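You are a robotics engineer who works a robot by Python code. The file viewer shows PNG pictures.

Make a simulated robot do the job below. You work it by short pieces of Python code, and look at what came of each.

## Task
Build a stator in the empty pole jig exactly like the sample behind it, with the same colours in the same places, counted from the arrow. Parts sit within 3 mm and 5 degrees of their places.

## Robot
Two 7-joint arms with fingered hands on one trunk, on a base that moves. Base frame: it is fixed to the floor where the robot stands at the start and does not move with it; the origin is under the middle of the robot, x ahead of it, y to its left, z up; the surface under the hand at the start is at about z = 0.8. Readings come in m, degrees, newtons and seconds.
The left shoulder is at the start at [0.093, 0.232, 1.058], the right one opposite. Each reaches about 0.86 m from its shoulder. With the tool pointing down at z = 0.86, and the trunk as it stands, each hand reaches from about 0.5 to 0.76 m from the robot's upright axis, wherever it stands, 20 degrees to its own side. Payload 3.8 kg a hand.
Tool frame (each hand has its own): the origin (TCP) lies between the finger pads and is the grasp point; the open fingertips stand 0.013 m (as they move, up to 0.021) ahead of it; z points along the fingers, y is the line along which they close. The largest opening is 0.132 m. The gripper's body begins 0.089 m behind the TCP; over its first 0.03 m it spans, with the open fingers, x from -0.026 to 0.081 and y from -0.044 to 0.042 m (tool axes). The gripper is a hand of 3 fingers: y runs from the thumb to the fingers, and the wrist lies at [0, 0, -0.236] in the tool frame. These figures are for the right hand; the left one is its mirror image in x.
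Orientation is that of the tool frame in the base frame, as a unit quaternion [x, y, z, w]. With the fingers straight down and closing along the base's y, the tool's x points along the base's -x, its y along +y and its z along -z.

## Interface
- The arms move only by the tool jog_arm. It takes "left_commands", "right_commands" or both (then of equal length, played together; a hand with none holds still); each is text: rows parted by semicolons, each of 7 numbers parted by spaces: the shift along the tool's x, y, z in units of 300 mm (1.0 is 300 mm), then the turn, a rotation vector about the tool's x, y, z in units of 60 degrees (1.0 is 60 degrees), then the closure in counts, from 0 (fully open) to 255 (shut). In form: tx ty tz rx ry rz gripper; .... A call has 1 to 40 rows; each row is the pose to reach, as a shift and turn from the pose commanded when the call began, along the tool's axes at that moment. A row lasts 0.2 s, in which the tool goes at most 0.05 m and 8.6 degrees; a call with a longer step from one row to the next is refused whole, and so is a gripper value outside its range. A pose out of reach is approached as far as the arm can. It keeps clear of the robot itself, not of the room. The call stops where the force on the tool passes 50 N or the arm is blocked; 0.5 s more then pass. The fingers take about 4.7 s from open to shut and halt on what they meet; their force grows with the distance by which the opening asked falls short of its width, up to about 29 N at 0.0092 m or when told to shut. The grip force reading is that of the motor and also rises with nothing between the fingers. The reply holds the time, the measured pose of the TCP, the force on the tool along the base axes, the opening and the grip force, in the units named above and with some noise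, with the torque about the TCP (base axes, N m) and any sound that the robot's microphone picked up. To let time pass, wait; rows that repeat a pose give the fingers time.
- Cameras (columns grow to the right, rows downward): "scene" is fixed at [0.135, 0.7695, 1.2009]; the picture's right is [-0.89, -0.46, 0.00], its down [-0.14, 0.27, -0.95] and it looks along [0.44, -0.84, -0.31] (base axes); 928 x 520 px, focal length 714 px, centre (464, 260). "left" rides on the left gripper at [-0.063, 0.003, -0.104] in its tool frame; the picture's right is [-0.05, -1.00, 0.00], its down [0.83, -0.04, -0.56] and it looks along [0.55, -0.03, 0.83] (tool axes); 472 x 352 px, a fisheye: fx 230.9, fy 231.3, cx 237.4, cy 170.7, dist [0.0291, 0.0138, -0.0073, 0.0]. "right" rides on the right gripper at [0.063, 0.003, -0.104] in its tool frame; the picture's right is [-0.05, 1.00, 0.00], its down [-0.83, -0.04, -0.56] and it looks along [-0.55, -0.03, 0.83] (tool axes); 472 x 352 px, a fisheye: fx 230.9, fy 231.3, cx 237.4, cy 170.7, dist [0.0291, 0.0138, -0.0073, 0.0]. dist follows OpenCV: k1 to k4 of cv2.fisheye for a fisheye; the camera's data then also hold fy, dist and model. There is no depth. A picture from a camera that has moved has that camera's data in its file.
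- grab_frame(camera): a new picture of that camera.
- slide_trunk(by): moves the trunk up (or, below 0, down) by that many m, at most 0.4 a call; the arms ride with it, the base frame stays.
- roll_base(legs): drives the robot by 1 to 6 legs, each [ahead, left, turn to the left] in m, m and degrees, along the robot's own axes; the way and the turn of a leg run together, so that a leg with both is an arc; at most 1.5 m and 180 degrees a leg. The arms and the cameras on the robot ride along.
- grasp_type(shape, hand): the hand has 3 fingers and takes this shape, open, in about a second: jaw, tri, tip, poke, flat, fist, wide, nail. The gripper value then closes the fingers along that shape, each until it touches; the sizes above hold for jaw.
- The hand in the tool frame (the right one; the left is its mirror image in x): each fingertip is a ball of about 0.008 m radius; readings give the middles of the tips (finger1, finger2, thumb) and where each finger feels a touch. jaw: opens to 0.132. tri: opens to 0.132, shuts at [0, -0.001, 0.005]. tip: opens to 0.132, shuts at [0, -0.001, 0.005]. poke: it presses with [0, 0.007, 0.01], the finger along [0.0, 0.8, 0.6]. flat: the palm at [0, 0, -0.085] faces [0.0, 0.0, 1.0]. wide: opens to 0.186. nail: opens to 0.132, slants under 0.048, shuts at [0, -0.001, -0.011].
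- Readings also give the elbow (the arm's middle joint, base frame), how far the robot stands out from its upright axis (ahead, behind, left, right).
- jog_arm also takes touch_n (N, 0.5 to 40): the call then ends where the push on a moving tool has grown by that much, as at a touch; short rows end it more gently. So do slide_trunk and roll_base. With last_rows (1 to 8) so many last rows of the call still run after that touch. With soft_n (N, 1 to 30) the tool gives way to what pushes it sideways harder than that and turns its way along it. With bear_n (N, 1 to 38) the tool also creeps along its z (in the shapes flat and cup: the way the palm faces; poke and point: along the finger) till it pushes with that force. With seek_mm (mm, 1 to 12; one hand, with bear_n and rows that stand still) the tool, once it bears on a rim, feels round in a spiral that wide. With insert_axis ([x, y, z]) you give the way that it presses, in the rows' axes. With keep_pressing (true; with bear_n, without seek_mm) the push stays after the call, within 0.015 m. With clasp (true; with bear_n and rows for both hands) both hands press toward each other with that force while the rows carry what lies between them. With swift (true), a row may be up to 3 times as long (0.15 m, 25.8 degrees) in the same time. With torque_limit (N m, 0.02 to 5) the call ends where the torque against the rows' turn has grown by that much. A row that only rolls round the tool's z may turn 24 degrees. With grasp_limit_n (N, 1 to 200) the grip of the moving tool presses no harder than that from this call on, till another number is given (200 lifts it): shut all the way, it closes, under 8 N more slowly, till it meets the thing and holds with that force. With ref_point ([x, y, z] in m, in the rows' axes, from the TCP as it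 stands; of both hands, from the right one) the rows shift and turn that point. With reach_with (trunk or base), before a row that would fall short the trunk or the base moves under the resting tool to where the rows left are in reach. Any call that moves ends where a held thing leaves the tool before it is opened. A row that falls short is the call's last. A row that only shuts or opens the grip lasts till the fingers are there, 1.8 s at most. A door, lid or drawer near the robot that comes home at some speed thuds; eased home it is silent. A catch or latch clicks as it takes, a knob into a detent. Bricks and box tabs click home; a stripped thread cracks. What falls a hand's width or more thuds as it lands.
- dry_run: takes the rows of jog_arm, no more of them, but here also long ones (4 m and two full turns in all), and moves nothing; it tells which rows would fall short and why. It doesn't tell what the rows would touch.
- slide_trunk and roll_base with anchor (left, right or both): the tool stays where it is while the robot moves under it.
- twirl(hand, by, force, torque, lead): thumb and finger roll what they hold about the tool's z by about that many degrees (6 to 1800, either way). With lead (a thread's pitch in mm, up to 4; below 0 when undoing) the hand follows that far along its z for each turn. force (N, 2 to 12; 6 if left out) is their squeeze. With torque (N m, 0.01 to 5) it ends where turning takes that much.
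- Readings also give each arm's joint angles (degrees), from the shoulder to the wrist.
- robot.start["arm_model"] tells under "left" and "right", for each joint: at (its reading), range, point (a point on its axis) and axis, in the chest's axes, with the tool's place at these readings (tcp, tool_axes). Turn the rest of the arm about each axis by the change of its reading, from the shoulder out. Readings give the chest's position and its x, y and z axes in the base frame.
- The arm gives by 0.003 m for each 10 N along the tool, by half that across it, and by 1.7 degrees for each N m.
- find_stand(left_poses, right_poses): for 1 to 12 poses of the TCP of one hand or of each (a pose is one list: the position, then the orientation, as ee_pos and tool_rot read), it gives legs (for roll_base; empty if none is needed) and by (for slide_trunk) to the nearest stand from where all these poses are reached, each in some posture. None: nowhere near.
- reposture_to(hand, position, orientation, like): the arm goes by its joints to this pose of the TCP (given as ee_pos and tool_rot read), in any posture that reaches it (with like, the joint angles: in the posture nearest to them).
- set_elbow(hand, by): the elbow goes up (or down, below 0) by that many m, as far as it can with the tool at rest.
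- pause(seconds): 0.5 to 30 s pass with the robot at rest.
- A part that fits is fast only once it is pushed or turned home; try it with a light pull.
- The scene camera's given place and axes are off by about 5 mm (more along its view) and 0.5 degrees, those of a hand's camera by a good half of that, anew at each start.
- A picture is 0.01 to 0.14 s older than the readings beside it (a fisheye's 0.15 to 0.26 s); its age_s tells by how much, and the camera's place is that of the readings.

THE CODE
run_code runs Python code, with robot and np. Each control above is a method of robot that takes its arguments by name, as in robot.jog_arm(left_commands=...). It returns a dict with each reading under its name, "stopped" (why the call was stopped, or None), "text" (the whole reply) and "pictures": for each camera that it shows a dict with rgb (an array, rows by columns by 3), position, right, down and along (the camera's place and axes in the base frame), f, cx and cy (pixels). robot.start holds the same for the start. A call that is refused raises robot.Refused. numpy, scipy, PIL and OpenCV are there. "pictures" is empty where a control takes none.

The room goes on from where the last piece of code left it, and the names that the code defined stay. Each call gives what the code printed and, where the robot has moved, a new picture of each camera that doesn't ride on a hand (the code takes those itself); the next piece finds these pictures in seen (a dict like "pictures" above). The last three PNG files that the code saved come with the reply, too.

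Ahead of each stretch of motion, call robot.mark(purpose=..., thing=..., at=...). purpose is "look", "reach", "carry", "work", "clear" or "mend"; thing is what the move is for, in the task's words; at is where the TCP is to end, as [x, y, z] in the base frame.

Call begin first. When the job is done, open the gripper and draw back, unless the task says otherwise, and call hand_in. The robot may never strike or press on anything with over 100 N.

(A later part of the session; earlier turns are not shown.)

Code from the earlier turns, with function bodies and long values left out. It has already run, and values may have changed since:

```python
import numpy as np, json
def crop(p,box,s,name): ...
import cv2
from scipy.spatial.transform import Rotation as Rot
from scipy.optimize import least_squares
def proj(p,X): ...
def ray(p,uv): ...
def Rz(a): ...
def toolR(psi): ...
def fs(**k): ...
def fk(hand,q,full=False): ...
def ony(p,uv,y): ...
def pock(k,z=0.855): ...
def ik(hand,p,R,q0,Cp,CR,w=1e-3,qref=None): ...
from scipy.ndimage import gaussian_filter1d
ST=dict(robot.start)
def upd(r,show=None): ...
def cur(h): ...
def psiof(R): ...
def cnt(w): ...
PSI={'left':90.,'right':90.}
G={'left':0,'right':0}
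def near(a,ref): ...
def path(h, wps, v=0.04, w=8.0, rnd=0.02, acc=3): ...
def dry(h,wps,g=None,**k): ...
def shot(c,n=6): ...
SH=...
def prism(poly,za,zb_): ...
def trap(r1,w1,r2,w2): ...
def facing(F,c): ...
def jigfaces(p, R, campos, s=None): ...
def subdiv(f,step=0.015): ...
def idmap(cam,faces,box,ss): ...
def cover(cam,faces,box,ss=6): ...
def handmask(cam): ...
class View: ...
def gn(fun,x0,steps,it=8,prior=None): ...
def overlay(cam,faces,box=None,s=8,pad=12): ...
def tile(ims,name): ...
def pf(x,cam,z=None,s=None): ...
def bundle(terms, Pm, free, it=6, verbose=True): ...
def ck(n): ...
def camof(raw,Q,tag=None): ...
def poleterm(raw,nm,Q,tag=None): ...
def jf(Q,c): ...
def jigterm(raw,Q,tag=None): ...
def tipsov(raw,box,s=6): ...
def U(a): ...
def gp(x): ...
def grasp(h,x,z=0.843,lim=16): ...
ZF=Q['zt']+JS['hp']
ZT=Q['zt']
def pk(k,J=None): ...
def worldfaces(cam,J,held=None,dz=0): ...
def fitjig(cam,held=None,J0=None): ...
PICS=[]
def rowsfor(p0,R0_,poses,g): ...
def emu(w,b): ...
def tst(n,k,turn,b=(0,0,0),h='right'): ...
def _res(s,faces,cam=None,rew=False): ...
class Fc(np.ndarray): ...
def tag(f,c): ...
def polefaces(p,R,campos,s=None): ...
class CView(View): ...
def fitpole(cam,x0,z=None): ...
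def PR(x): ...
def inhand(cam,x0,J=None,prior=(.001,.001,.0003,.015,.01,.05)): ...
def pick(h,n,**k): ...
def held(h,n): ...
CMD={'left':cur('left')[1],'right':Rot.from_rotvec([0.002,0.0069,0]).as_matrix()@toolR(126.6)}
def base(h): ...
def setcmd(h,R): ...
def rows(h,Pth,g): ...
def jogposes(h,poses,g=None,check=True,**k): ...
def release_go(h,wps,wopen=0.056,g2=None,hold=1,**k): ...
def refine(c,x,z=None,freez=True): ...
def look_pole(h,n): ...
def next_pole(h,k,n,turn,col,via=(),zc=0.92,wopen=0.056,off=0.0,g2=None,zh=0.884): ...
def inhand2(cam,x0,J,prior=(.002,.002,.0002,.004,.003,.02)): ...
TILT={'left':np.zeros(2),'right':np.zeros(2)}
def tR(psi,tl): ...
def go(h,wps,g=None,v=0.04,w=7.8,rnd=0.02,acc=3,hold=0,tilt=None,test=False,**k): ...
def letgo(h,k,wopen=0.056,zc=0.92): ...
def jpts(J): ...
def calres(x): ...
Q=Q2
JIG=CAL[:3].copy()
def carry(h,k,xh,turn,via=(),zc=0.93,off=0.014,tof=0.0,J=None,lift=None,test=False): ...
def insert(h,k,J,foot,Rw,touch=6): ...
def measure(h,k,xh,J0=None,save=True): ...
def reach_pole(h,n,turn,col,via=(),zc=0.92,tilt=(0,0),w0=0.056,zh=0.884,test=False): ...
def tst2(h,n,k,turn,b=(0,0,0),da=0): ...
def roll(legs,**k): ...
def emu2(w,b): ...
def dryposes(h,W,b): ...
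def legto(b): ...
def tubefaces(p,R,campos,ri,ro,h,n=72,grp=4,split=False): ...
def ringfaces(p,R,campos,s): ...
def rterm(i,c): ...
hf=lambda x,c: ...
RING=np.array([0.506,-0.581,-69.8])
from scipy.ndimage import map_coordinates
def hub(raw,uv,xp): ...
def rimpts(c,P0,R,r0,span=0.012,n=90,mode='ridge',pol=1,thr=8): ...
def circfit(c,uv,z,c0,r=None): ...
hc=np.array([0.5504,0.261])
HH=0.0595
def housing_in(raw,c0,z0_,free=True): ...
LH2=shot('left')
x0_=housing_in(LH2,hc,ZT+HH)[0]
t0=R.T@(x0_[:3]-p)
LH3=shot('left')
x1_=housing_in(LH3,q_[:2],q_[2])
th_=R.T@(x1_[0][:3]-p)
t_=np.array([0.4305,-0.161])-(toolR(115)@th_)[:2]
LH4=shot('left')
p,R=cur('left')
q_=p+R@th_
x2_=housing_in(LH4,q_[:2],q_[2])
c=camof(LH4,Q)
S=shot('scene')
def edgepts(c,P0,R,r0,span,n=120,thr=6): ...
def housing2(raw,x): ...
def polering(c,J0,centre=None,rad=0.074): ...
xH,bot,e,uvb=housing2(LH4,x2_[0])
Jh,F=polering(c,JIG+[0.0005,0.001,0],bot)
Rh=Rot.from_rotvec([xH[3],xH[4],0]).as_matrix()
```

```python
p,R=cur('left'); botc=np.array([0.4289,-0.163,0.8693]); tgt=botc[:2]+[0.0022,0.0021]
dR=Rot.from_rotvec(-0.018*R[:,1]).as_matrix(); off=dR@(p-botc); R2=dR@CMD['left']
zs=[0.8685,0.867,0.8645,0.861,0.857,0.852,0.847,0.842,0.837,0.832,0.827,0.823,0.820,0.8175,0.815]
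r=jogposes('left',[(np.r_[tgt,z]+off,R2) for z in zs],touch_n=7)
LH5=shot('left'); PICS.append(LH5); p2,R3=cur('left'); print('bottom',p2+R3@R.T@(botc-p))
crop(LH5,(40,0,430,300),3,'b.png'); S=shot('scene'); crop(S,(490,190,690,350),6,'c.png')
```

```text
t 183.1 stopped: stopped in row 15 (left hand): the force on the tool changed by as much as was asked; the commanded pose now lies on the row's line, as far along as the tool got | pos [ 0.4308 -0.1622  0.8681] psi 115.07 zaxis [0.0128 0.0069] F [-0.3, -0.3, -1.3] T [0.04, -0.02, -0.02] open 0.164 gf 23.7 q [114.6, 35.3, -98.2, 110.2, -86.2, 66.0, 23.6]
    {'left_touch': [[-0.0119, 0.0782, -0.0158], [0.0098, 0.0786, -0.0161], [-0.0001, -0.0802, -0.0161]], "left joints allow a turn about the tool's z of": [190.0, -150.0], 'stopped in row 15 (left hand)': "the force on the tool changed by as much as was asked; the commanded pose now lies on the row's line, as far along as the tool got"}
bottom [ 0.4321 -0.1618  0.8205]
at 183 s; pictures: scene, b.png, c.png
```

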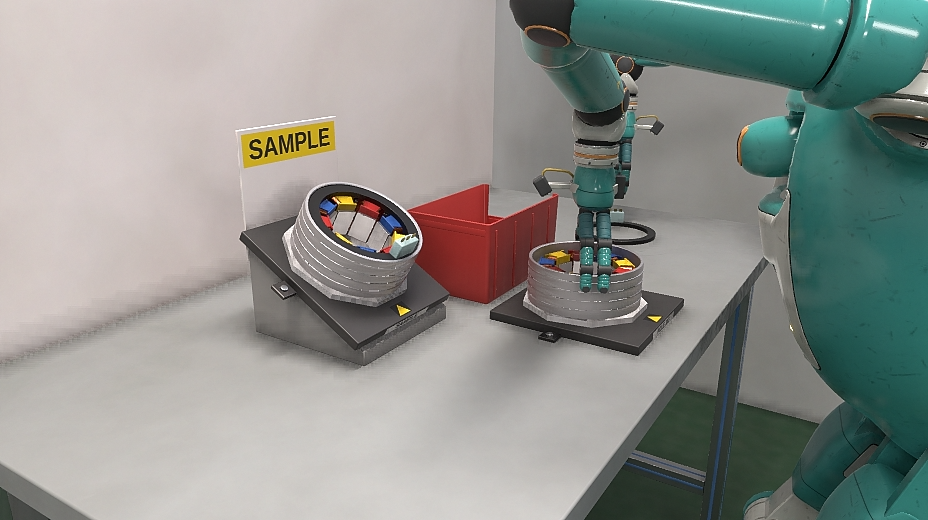

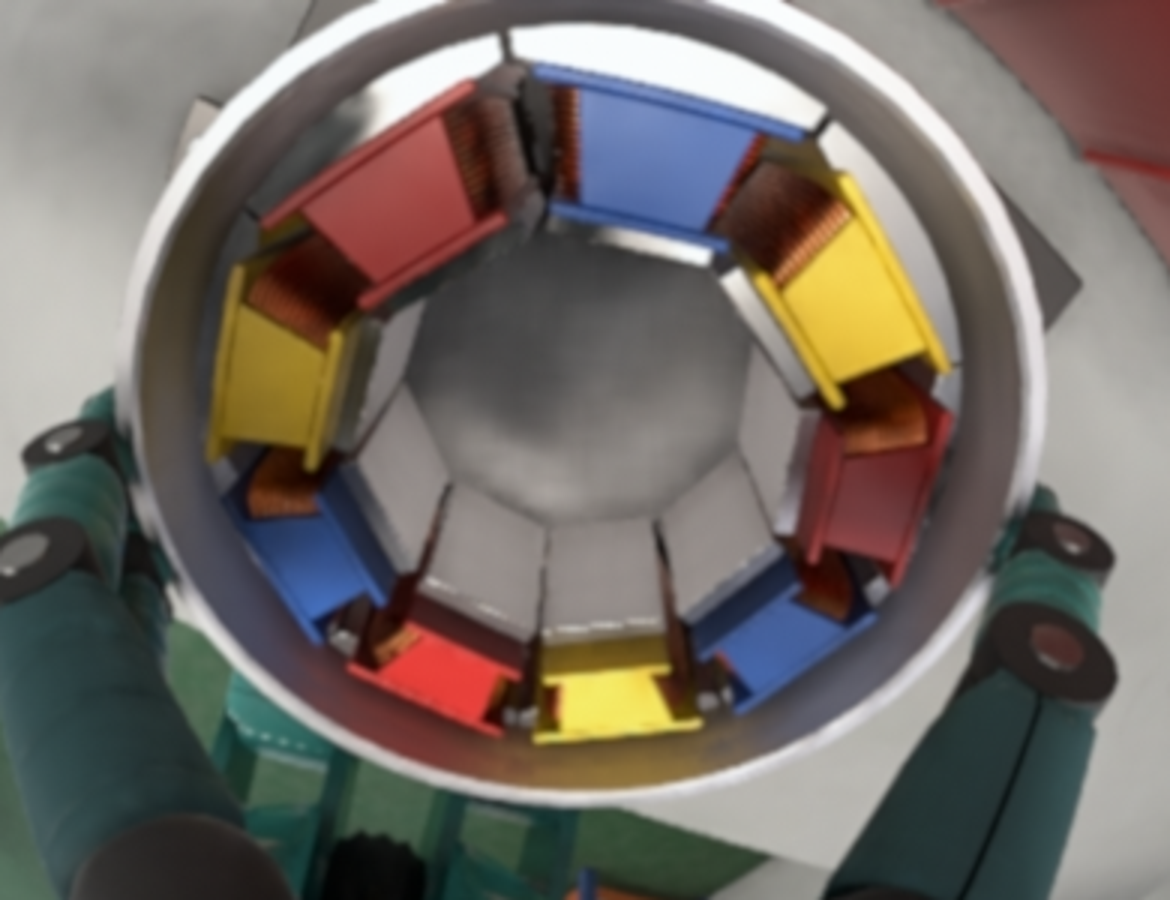

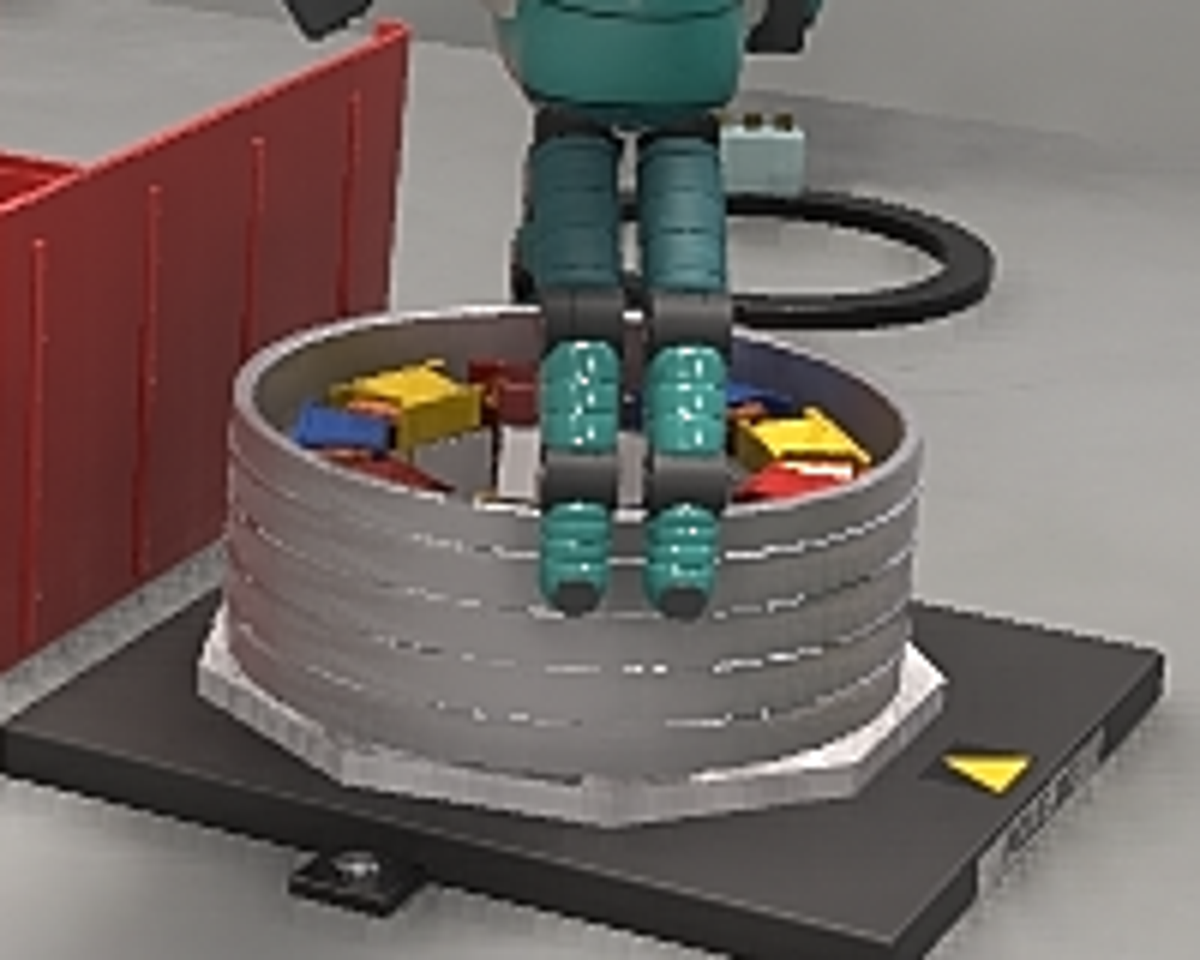

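```python
p,R=base('left')
robot.mark(purpose='clear',thing='housing',at=[0.46,0.21,0.97])
jogposes('left',[(p,R)],0)
go('left',[(p[0],p[1],0.925,115),(0.46,0.21,0.97,115)],v=0.045)
RR=shot('right'); PICS.append(RR); c=camof(RR,Q)
RS=np.array([0.0601,0.0744,0.007,0.0598,0.0722,0.0176,0.0285])
def ringfaces(p,R,campos,s):
    ri,ro,h,b1,b2,bw,bh=s; c=R.T@(campos-p); F=tubefaces(p,R,campos,ri,ro,h)
    F+=[f@R.T+p for f in facing(prism(trap(b1,bw,b2,bw),h,bh),c)]
    m=(b1+b2)/2
    F+=[[f@R.T+p for t in (-0.011,0,0.011) for f in facing(prism([(m-.0005,t-.003),(m+.0005,t-.003),(m+.0005,t+.003),(m-.0005,t+.003)],bh,bh+0.006),c)]]
    return F
_hm=handmask
def handmask(cam):
    im=cam['rgb'].astype(float); m=(im[...,1]-im[...,0]>14)&(im[...,2]-im[...,0]>8)&(im[...,2]-im[...,1]<22)&(im[...,0]<0.74*im[...,1])
    m=cv2.morphologyEx(m.astype(np.uint8),cv2.MORPH_OPEN,np.ones((3,3),np.uint8))
    m=cv2.morphologyEx(m,cv2.MORPH_CLOSE,cv2.getStructuringElement(cv2.MORPH_ELLIPSE,(15,15)))
    return cv2.dilate(m,cv2.getStructuringElement(cv2.MORPH_ELLIPSE,(7,7)))>0
rf=lambda x,c:ringfaces(np.array([x[0],x[1],ZT+x[3]]),Rz(np.radians(x[2])),c['position'],np.r_[RS[:3],x[4:8]] if len(x)>4 else RS)
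x=np.r_[RING,0]
for pad in (8,4):
    v=View(c,rf(x,c),pad); v.chroma=False; x=gn(lambda x,rew:v.res(rf(x,c),rew=rew),x,[5e-4,5e-4,.5,6e-4],it=10,prior=np.array([.01,.01,5,.001]))
print(x); x=gn(lambda x,rew:v.res(rf(x,c),rew=rew),np.r_[x,RS[3:]],[4e-4,4e-4,.4,6e-4]+[3e-4]*4,it=8,prior=np.array([.01,.01,5,.001]+[.001]*4)); print(x); xr=x
tile([overlay(c,rf(x,c),(130,0,472,260),s=4)],'a.png')
S=shot('scene'); crop(S,(490,170,690,350),6,'c.png')
```

```text
t 184.2 stopped: None | pos [ 0.4308 -0.1623  0.8681] psi 114.96 zaxis [0.0132 0.005 ] F [0.0, -0.1, 0.1] T [0.0, -0.02, 0.02] open 0.1842 gf 0.0 q [114.6, 35.3, -98.2, 110.2, -86.2, 65.9, 23.6]
    {'left_mean force': [-0.31, 0.25, -0.31], 'right_mean force': [0.03, -0.21, -0.02], "left joints allow a turn about the tool's z of": [190.0, -150.0]}
t 187.1 stopped: None | pos [0.4597 0.2114 0.9696] psi 114.96 zaxis [-0.0015 -0.0024] F [1.1, 0.5, -0.1] T [0.02, 0.01, -0.02] open 0.1849 gf 0.1 q [110.6, 90.0, -95.7, 105.6, -75.1, 79.0, -37.1]
    {"left joints allow a turn about the tool's z of": [130.0, -210.0]}
[  0.5063  -0.5824 -69.8358   0.0009]
[  0.5064  -0.5825 -69.8497   0.001    0.0585   0.0722   0.0175   0.0284]
at 187 s; pictures: scene, a.png, c.png
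```

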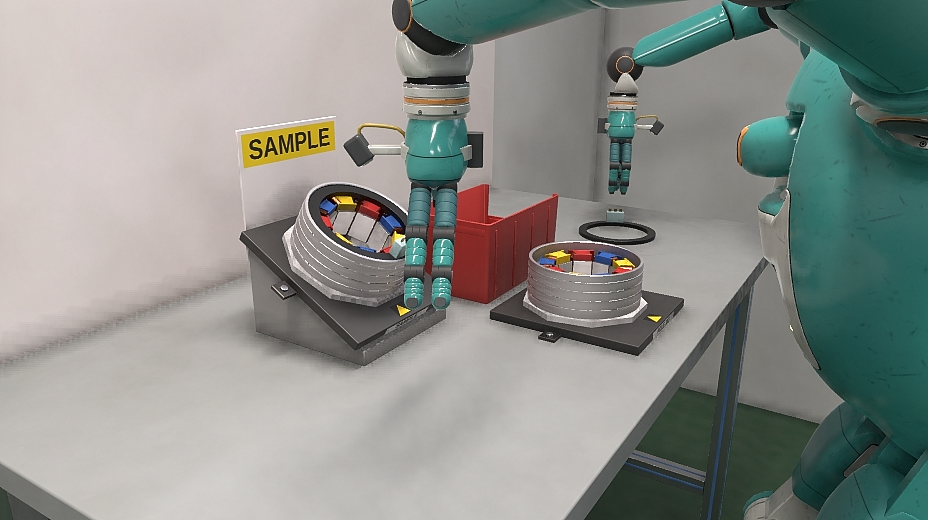

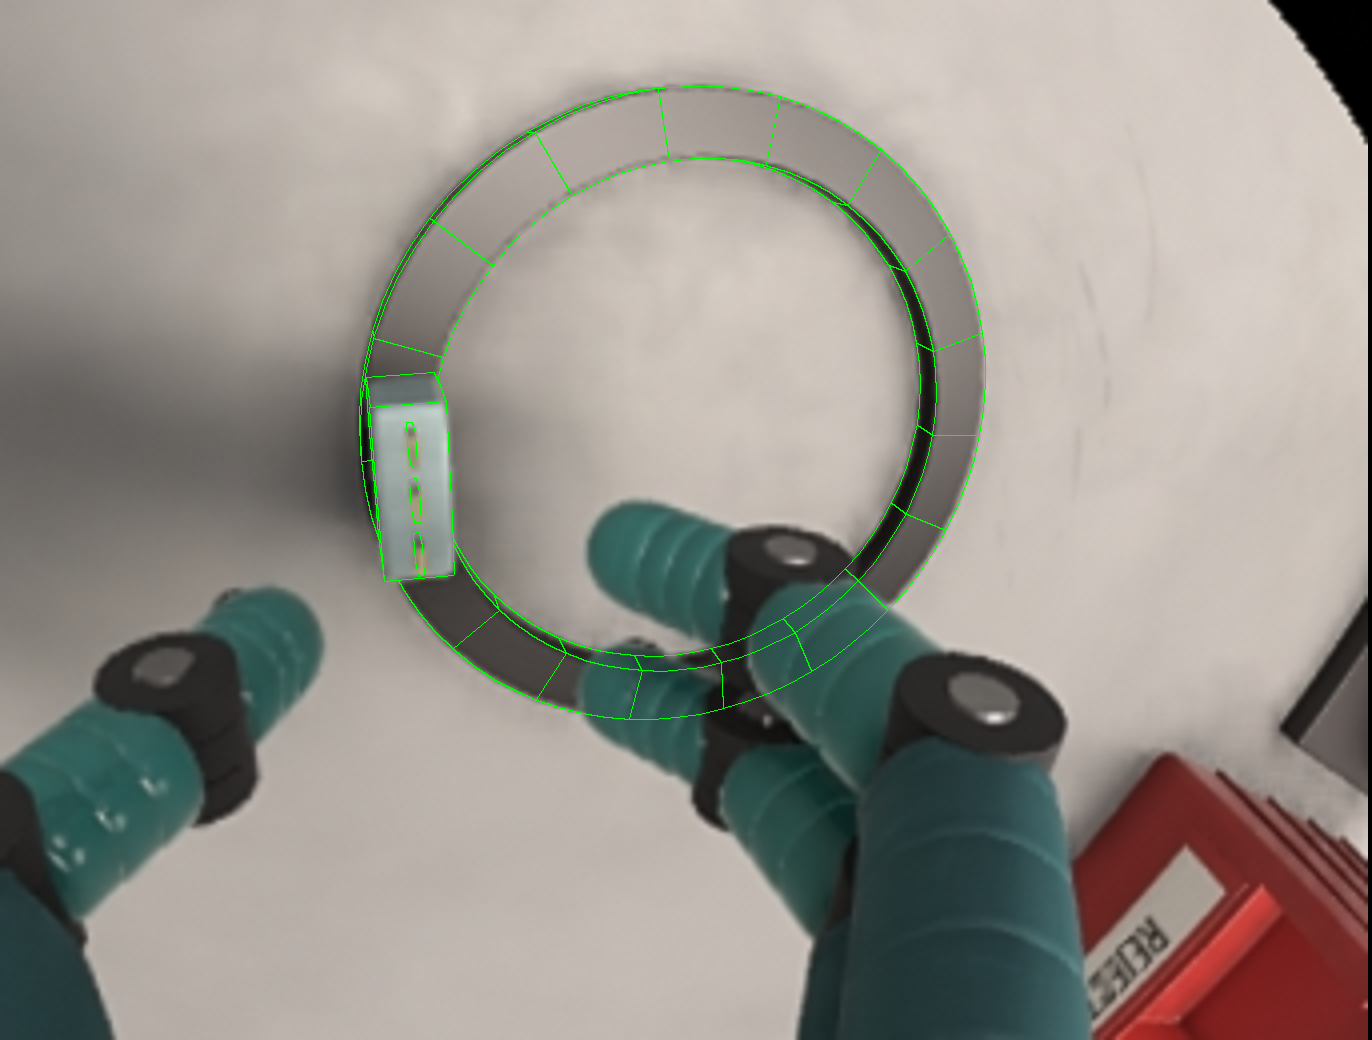

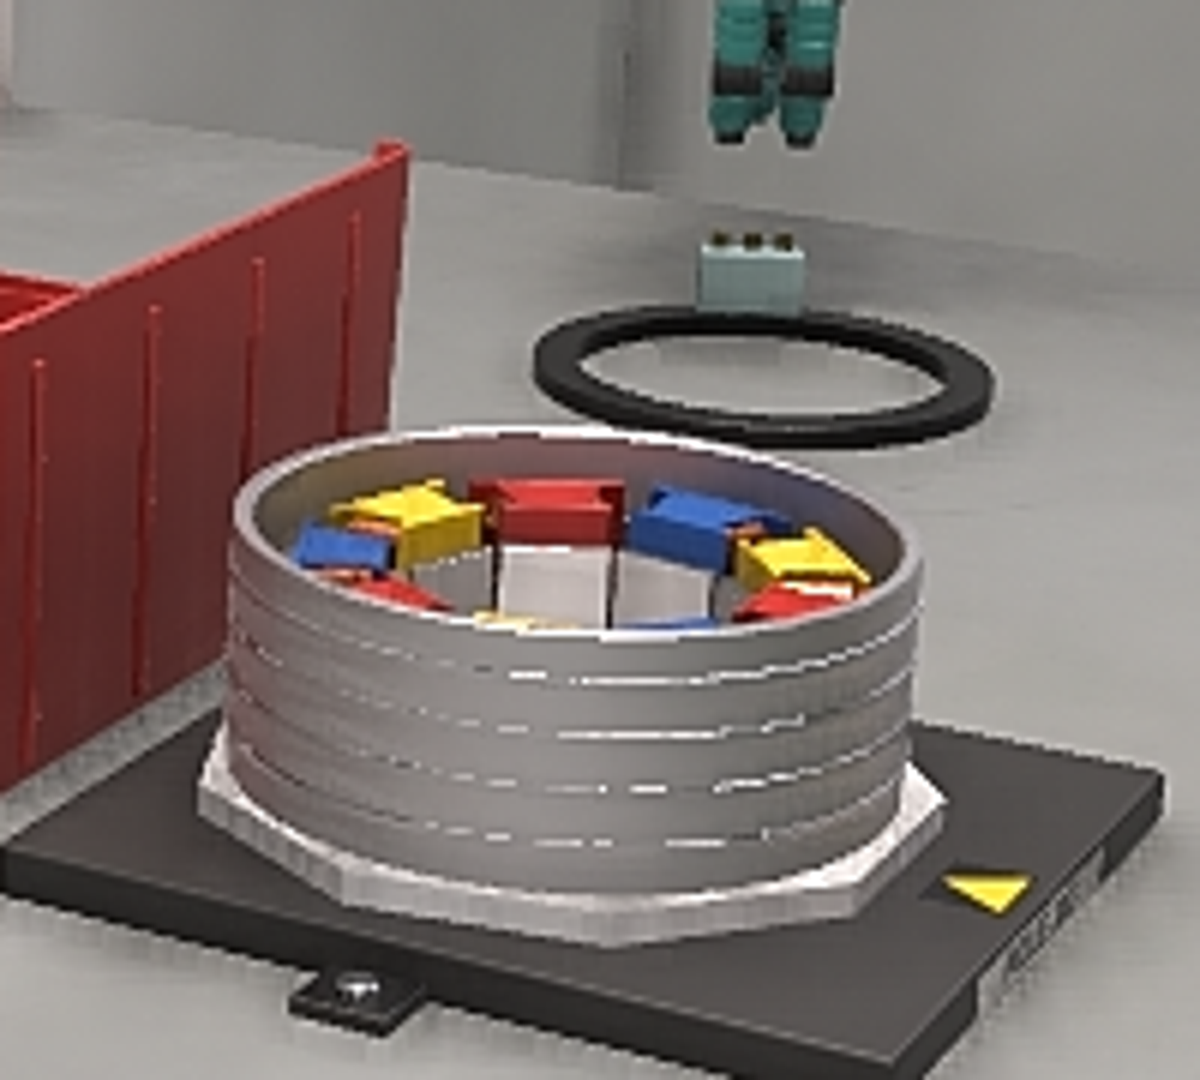

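```python
RS[3:]=[0.059,0.0722,0.0175,0.0284]; RING=xr[:3].copy(); a=RING[2]+180
blk=RING[:2]+0.0657*U(RING[2])
robot.mark(purpose='reach',thing='terminal ring',at=[float(blk[0]),float(blk[1]),0.826])
g0=G['right']
go('right',[(*blk,0.85,a),(*blk,0.8255,a)],v=0.018,acc=2,rnd=0.008,hold=3,g=lambda P_:[g0]*(len(P_)-2)+[255]*2,grasp_limit_n=20)
print(ST['right_fingertips'])
RR2=shot('right'); PICS.append(RR2); c=camof(RR2,Q)
def ring6(c,x0,extra=None,prior=(.005,.005,.003,.05,.05,5)):
    Rm=lambda x:Rot.from_rotvec([x[3],x[4],0]).as_matrix()@Rz(np.radians(x[5]))
    F=lambda x:ringfaces(x[:3],Rm(x),c['position'],RS); x=np.array(x0,float)
    for pad in (8,4):
        v=View(c,F(x),pad,ng=5); v.chroma=False; x=gn(lambda x,rew:v.res((extra or [])+F(x),rew=rew),x,[4e-4,4e-4,6e-4,.01,.01,.5],it=10,prior=np.array(prior))
    return x,Rm(x),F(x)
x6,Rr,F=ring6(c,[*RING[:2],ZT,0,0,RING[2]]); print(x6)
p,R=cur('right'); tr=R.T@(x6[:3]-p); Rtr=R.T@Rr; print(tr)
tile([overlay(c,F,(110,0,472,300),s=4)],'a.png')
```

```text
t 190.2 stopped: None | pos [ 0.528  -0.6435  0.8256] psi 110.31 zaxis [-0.034   0.0994] F [-0.8, -0.8, 0.1] T [0.02, 0.0, -0.02] open 0.0091 gf 20.4 q [93.1, 97.5, -107.9, 93.9, 111.4, -56.4, -96.4]
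    {'left_mean force': [0.28, -0.06, 0.0], 'right_mean force': [0.08, -0.13, 0.06], 'right_touch': [[0.0112, 0.0058, 0.0047], [-0.0118, 0.0063, 0.0047], [0.0005, -0.0081, 0.0039]], "right joints allow a turn about the tool's z of": [270.0, -70.0]}
[[0.0117, 0.0114, 0.0058], [-0.0116, 0.0106, 0.0052], [0.0, -0.0141, 0.0046]]
[  0.507   -0.5829   0.7998  -0.0051  -0.0049 -69.6143]
[-0.0013  0.0611  0.0324]
at 190 s; pictures: scene, a.png
```

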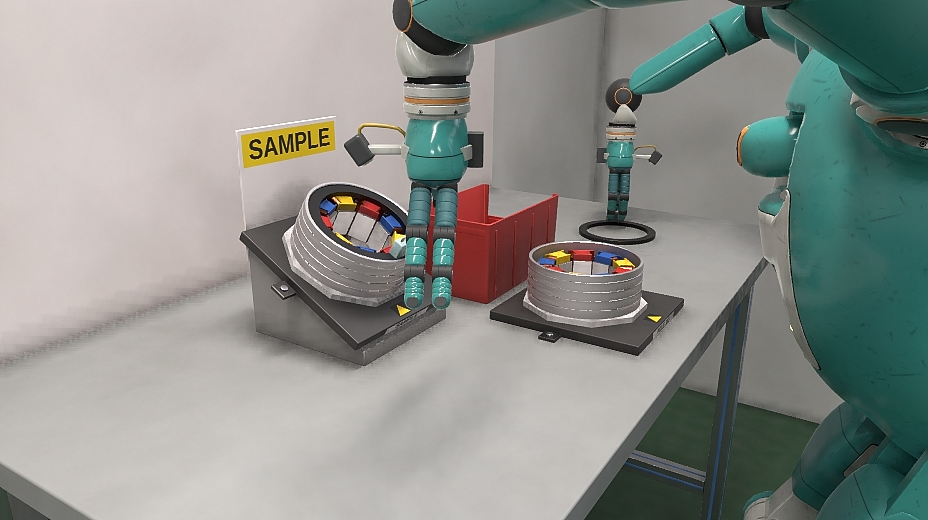

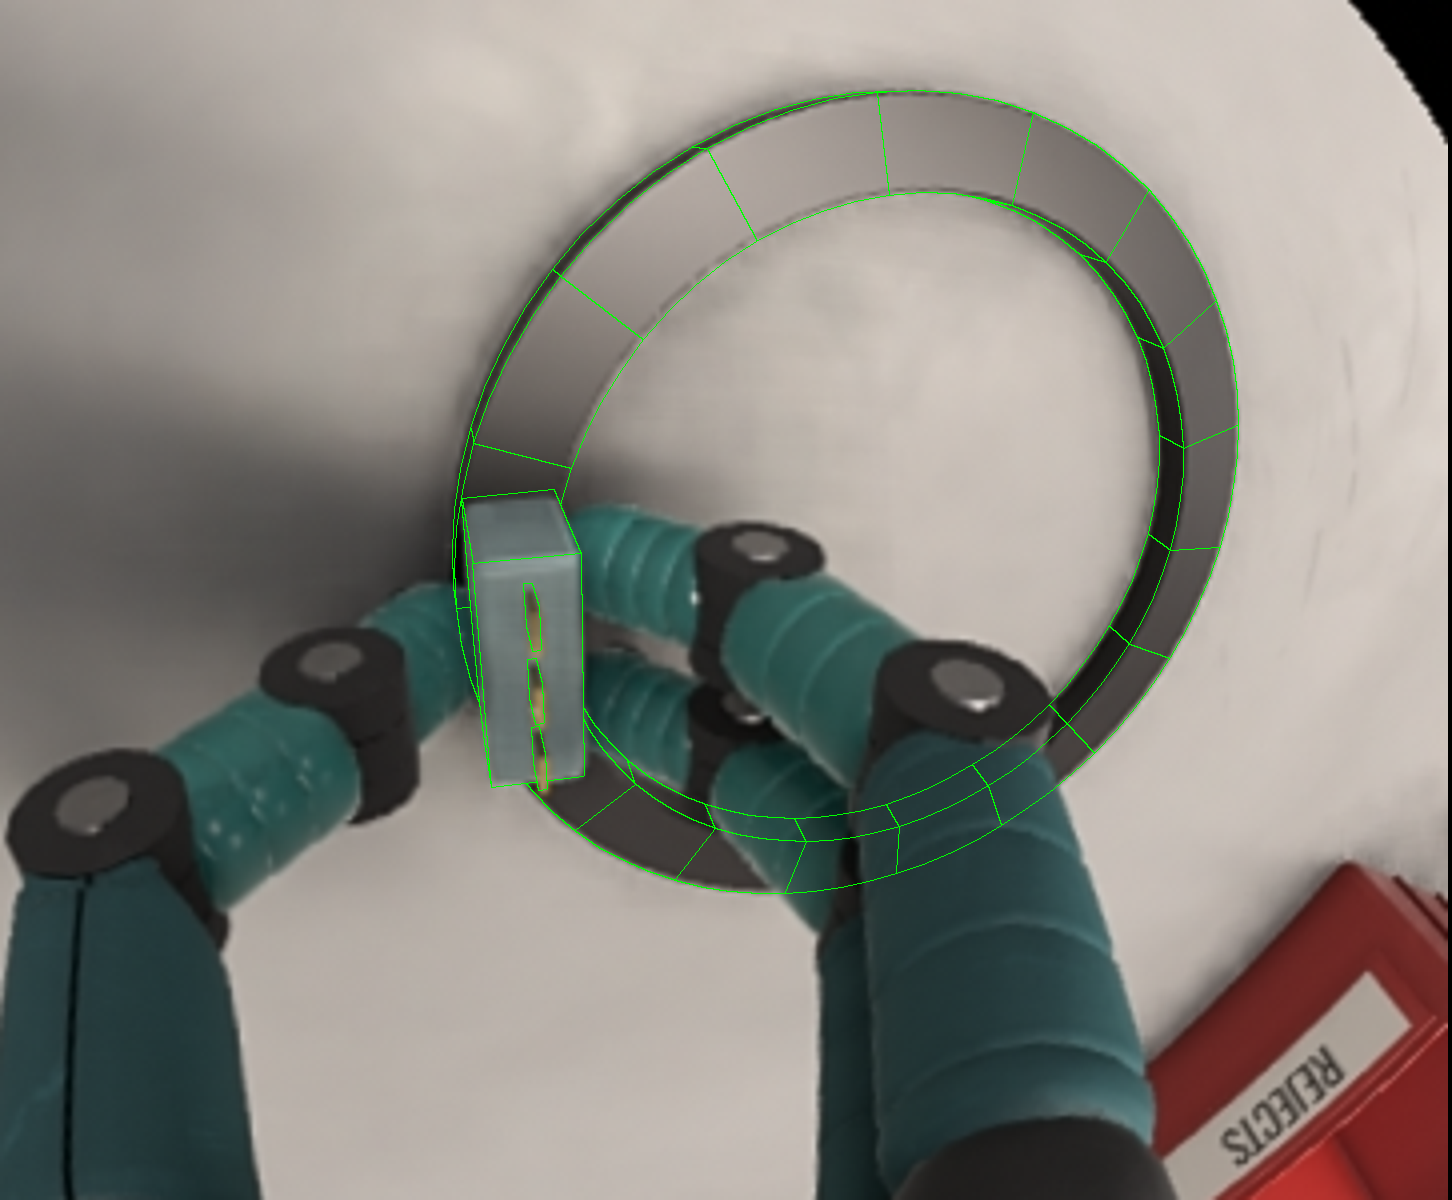

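```python
robot.mark(purpose='carry',thing='terminal ring',at=[0.365,-0.156,0.897])
p,R=cur('right')
go('right',[(p[0],p[1],0.845,110),(p[0]-0.012,p[1]+0.02,0.885,106)],v=0.02,acc=3,hold=2); print(ST['right_fingertips'])
RR3=shot('right'); PICS.append(RR3); c=camof(RR3,Q)
def ringpred():
    p,R=cur('right'); Rw=R@Rtr; a=np.degrees(np.arctan2(Rw[1,0],Rw[0,0])); rv=Rot.from_matrix(Rw@Rz(np.radians(a)).T).as_rotvec(); return np.r_[p+R@tr,rv[:2],a]
x0_=ringpred(); x6,Rr,F=ring6(c,x0_); print(x0_,x6)
p,R=cur('right'); tr=R.T@(x6[:3]-p); Rtr=R.T@Rr; print(tr,'normal in tool',Rtr[:,2])
tile([overlay(c,F,(110,0,472,300),s=3)],'a.png'); S=shot('scene'); crop(S,(560,150,680,250),8,'c.png')
```

```text
t 191.9 stopped: None | pos [ 0.5166 -0.6254  0.8846] psi 106.24 zaxis [-0.0243  0.0994] F [-0.9, -0.5, -0.1] T [-0.02, -0.01, 0.02] open 0.0088 gf 20.0 q [98.4, 103.7, -103.4, 101.9, 108.8, -64.5, -86.5]
    {'left_mean force': [-0.05, -0.81, -0.01], 'right_mean force': [0.13, 0.01, -0.7], 'right_touch': [[0.0108, 0.0059, 0.0048], [-0.0126, 0.006, 0.0054], [-0.0003, -0.0084, 0.0041]], "right joints allow a turn about the tool's z of": [260.0, -80.0]}
[[0.0117, 0.0114, 0.0058], [-0.0116, 0.0106, 0.0052], [0.0, -0.0141, 0.0046]]
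[  0.5001  -0.5635   0.8586  -0.0077  -0.0072 -73.6957] [  0.4986  -0.5633   0.8572  -0.0401  -0.002  -72.7873]
[0.0001 0.0615 0.0339] normal in tool [-0.0138  0.1409 -0.9899]
at 192 s; pictures: scene, a.png, c.png
```

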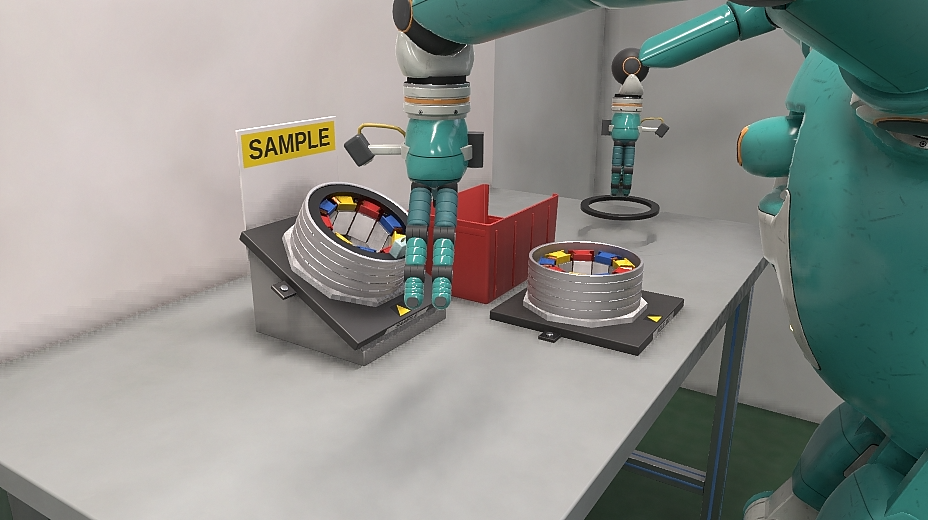

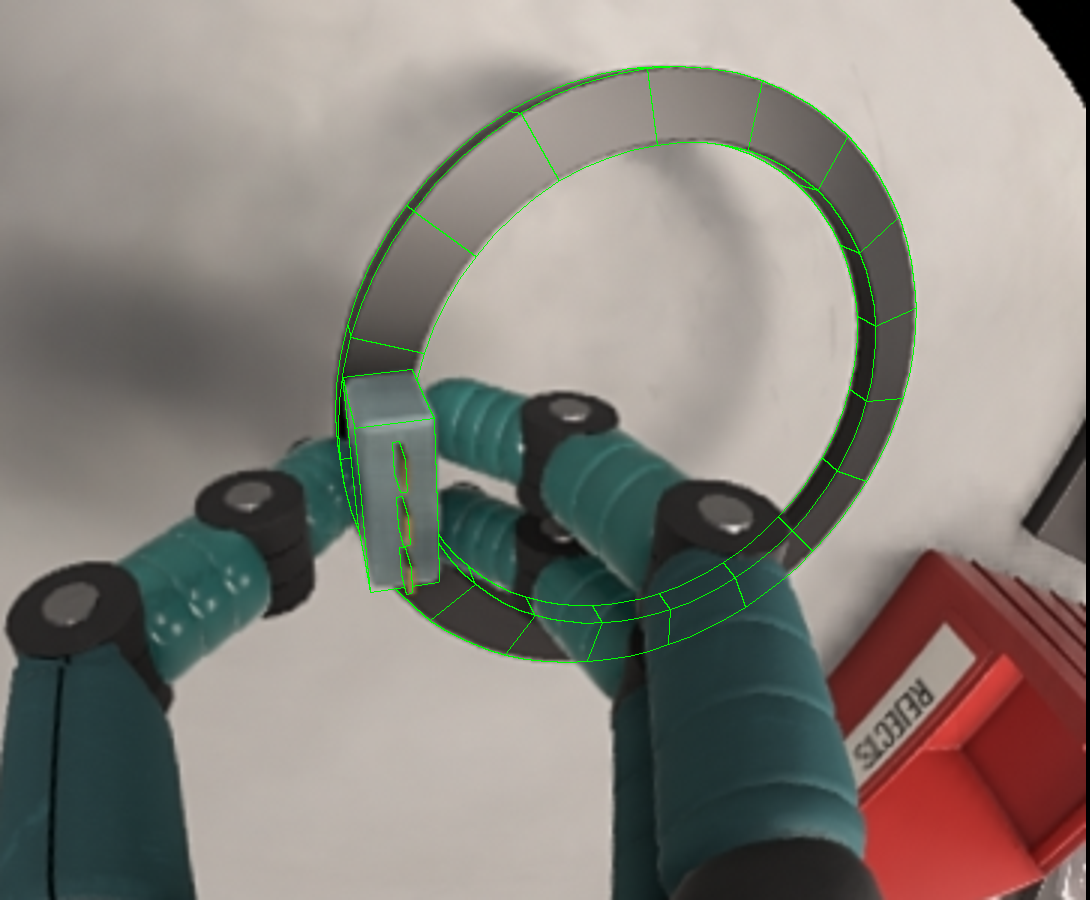

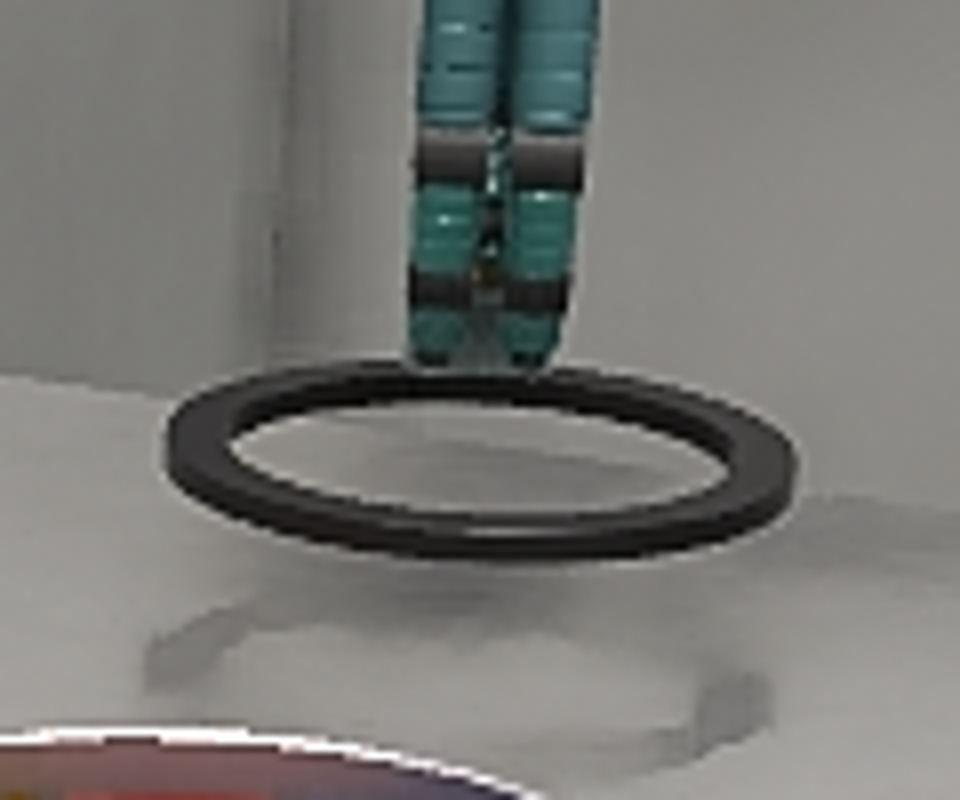

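```python
print(cur('right')); print(PSI,TILT,G, tr)
```

```text
(array([ 0.5166, -0.6254,  0.8846]), array([[-0.9602, -0.2782, -0.0243],
       [-0.2792,  0.9551,  0.0994],
       [-0.0045,  0.1022, -0.9948]]))
{'left': np.float64(114.95824757418985), 'right': np.float64(106.24101144813875)} {'left': array([0., 0.]), 'right': array([-6.,  0.])} {'left': 0, 'right': 255} [0.0001 0.0615 0.0339]
at 192 s; pictures: none, as the robot has not moved
```

```python
h='right'
x=ringpred(); print(x)
p,R=cur(h)
a_t=x[5]+(-4.42-PSI[h]); 
Rt=Rz(np.radians(a_t))@Rtr.T
print('yaw target',a_t, 'psi',psiof(Rt), np.degrees(Rot.from_matrix(toolR(psiof(Rt)).T@Rt).as_rotvec()))
C=np.array([0.4312,-0.1615,0.889]); pt=C-Rt@tr; print(pt)
wps=[(0.41,-0.41,0.955,52),(pt[0],pt[1],0.945,-4.42),(pt[0],pt[1],pt[2],-4.42)]
Pth=go(h,wps,rnd=0.02,tilt=(-8,0),hold=3,test=True)
for a in Pth:
    c_=a[:3]+tR(a[3],(-7,0))@tr; print(np.round(a,3),np.round(c_,3))
```

```text
[  0.4986  -0.5633   0.8572  -0.0401  -0.002  -72.7762]
yaw target -183.4372304061627 psi -4.3432066254225905 [-8.1017 -0.7972  0.0565]
[ 0.3658 -0.1562  0.9138]
20 every row is in reach
[  0.512  -0.615   0.888 103.676] [ 0.496 -0.552  0.862]
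[ 0.501 -0.595  0.895 98.546] [ 0.492 -0.53   0.868]
[ 0.486 -0.564  0.905 90.851] [ 0.485 -0.499  0.878]
[ 0.471 -0.534  0.915 83.157] [ 0.479 -0.469  0.888]
[ 0.456 -0.503  0.925 75.462] [ 0.472 -0.44   0.898]
[ 0.441 -0.473  0.935 67.767] [ 0.466 -0.412  0.908]
[ 0.426 -0.442  0.945 60.072] [ 0.458 -0.386  0.918]
[ 0.411 -0.411  0.954 52.378] [ 0.451 -0.36   0.928]
[ 0.404 -0.377  0.954 44.683] [ 0.451 -0.331  0.928]
[ 0.398 -0.342  0.952 36.988] [ 0.45  -0.303  0.926]
[ 0.392 -0.308  0.951 29.293] [ 0.449 -0.276  0.925]
[ 0.386 -0.273  0.95  21.599] [ 0.447 -0.249  0.924]
[ 0.38  -0.239  0.948 13.904] [ 0.443 -0.223  0.922]
[ 0.374 -0.204  0.947  6.209] [ 0.439 -0.197  0.921]
[ 0.368 -0.169  0.945 -1.486] [ 0.433 -0.171  0.919]
[ 0.366 -0.156  0.927 -4.391] [ 0.431 -0.161  0.901]
[ 0.366 -0.156  0.914 -4.42 ] [ 0.431 -0.161  0.888]
[ 0.366 -0.156  0.914 -4.42 ] [ 0.431 -0.161  0.888]
[ 0.366 -0.156  0.914 -4.42 ] [ 0.431 -0.161  0.888]
[ 0.366 -0.156  0.914 -4.42 ] [ 0.431 -0.161  0.888]
at 192 s; pictures: scene
```

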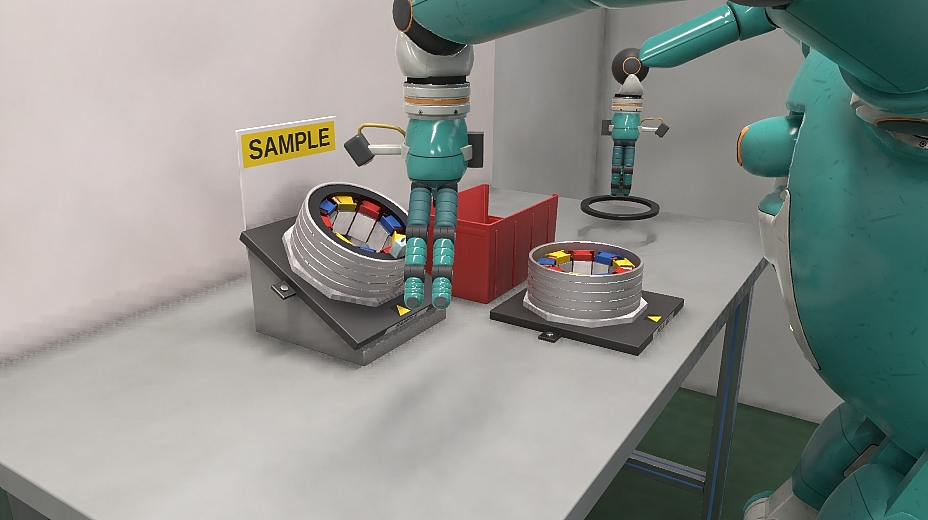

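```python
robot.mark(purpose="carry",thing="terminal ring",at=[0.366,-0.156,0.897])
r=go(h,wps,rnd=0.02,tilt=(-8,-0.4),hold=2)
print(r['text'][:900])
rawR=shot('right'); rawS=shot('scene')
c=camof(rawR,Q); x0=ringpred(); x,Rr,F=ring6(c,x0); print('pred',x0,'\nfit',x)
crop(rawR,(0,0,472,352),3,'a.png')
crop(rawS,(490,170,710,370),5,'b.png')
```

```text
t 196.2 stopped: None | pos [ 0.3653 -0.1565  0.9131] psi -4.36 zaxis [ 0.1362 -0.0179] F [-0.1, 0.0, -1.1] T [0.03, 0.08, -0.02] open 0.0086 gf 20.3 q [145.4, 26.9, -116.3, 124.7, 102.9, -44.1, 124.7]
    {'left_mean force': [-0.12, 0.42, -0.07], 'right_mean force': [0.49, 0.12, -1.06], 'right_touch': [[0.0115, 0.0061, 0.0062], [-0.0118, 0.0058, 0.0047], [0.0003, -0.0076, 0.0054]], "right joints allow a turn about the tool's z of": [90.0, -300.0]}
clock: 196.2
left_ee_pos: [0.4594, 0.2116, 0.9699]
left_tool_rot: [-0.216, 0.976, 0.0, -0.001]
left_contact_force: [-0.1, 0.1, 0.7]
left_mean force: [-0.12, 0.42, -0.07]
left_torque: [0.01, -0.01, -0.01]
left_opening: 0.1849
left_gripper_force: 0.2
left_shape: wide
left_fingertips: [[-0.0124, 0.0995, -0.0102], [0.0118, 0.1023, -0.0123], [0.0, -0.1018, -0.0166]]
left_joint angles: [110.6, 89.9, -95.9, 105.6, -75.2, 78.9, -37.0]
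left_elbow: [0.1881, 0.3227, 1.2536]
right_ee_pos: [0.3653, -0.1565, 0.9131]
right_tool_rot: [0.732, 0.678, 0.044, 0.053]
right_contact_force: [-0.1, 0.0, -1.1]
right_mean force: [0.49, 0.12, -1.06]
right_torque: [0.03, 0.08, -0.02]
right_opening: 0.0086
right_gripper_force: 20.3
right_shape: jaw
right_fingertips: [[0.0117, 0.0114, 0.0058], [-0.0126, 0.0123, 0.0061], [0.0, -0.0141, 0.0046]]
right_touch: [[0.0115, 0.0061, 0.0062], [-0.0118, 0.0058, 0.0047], [0.0003,
pred [  0.4307  -0.1616   0.888    0.0066   0.0033 176.601 ] 
fit [  0.4289  -0.1602   0.8848  -0.0067   0.0429 177.5611]
at 196 s; pictures: scene, a.png, b.png
```

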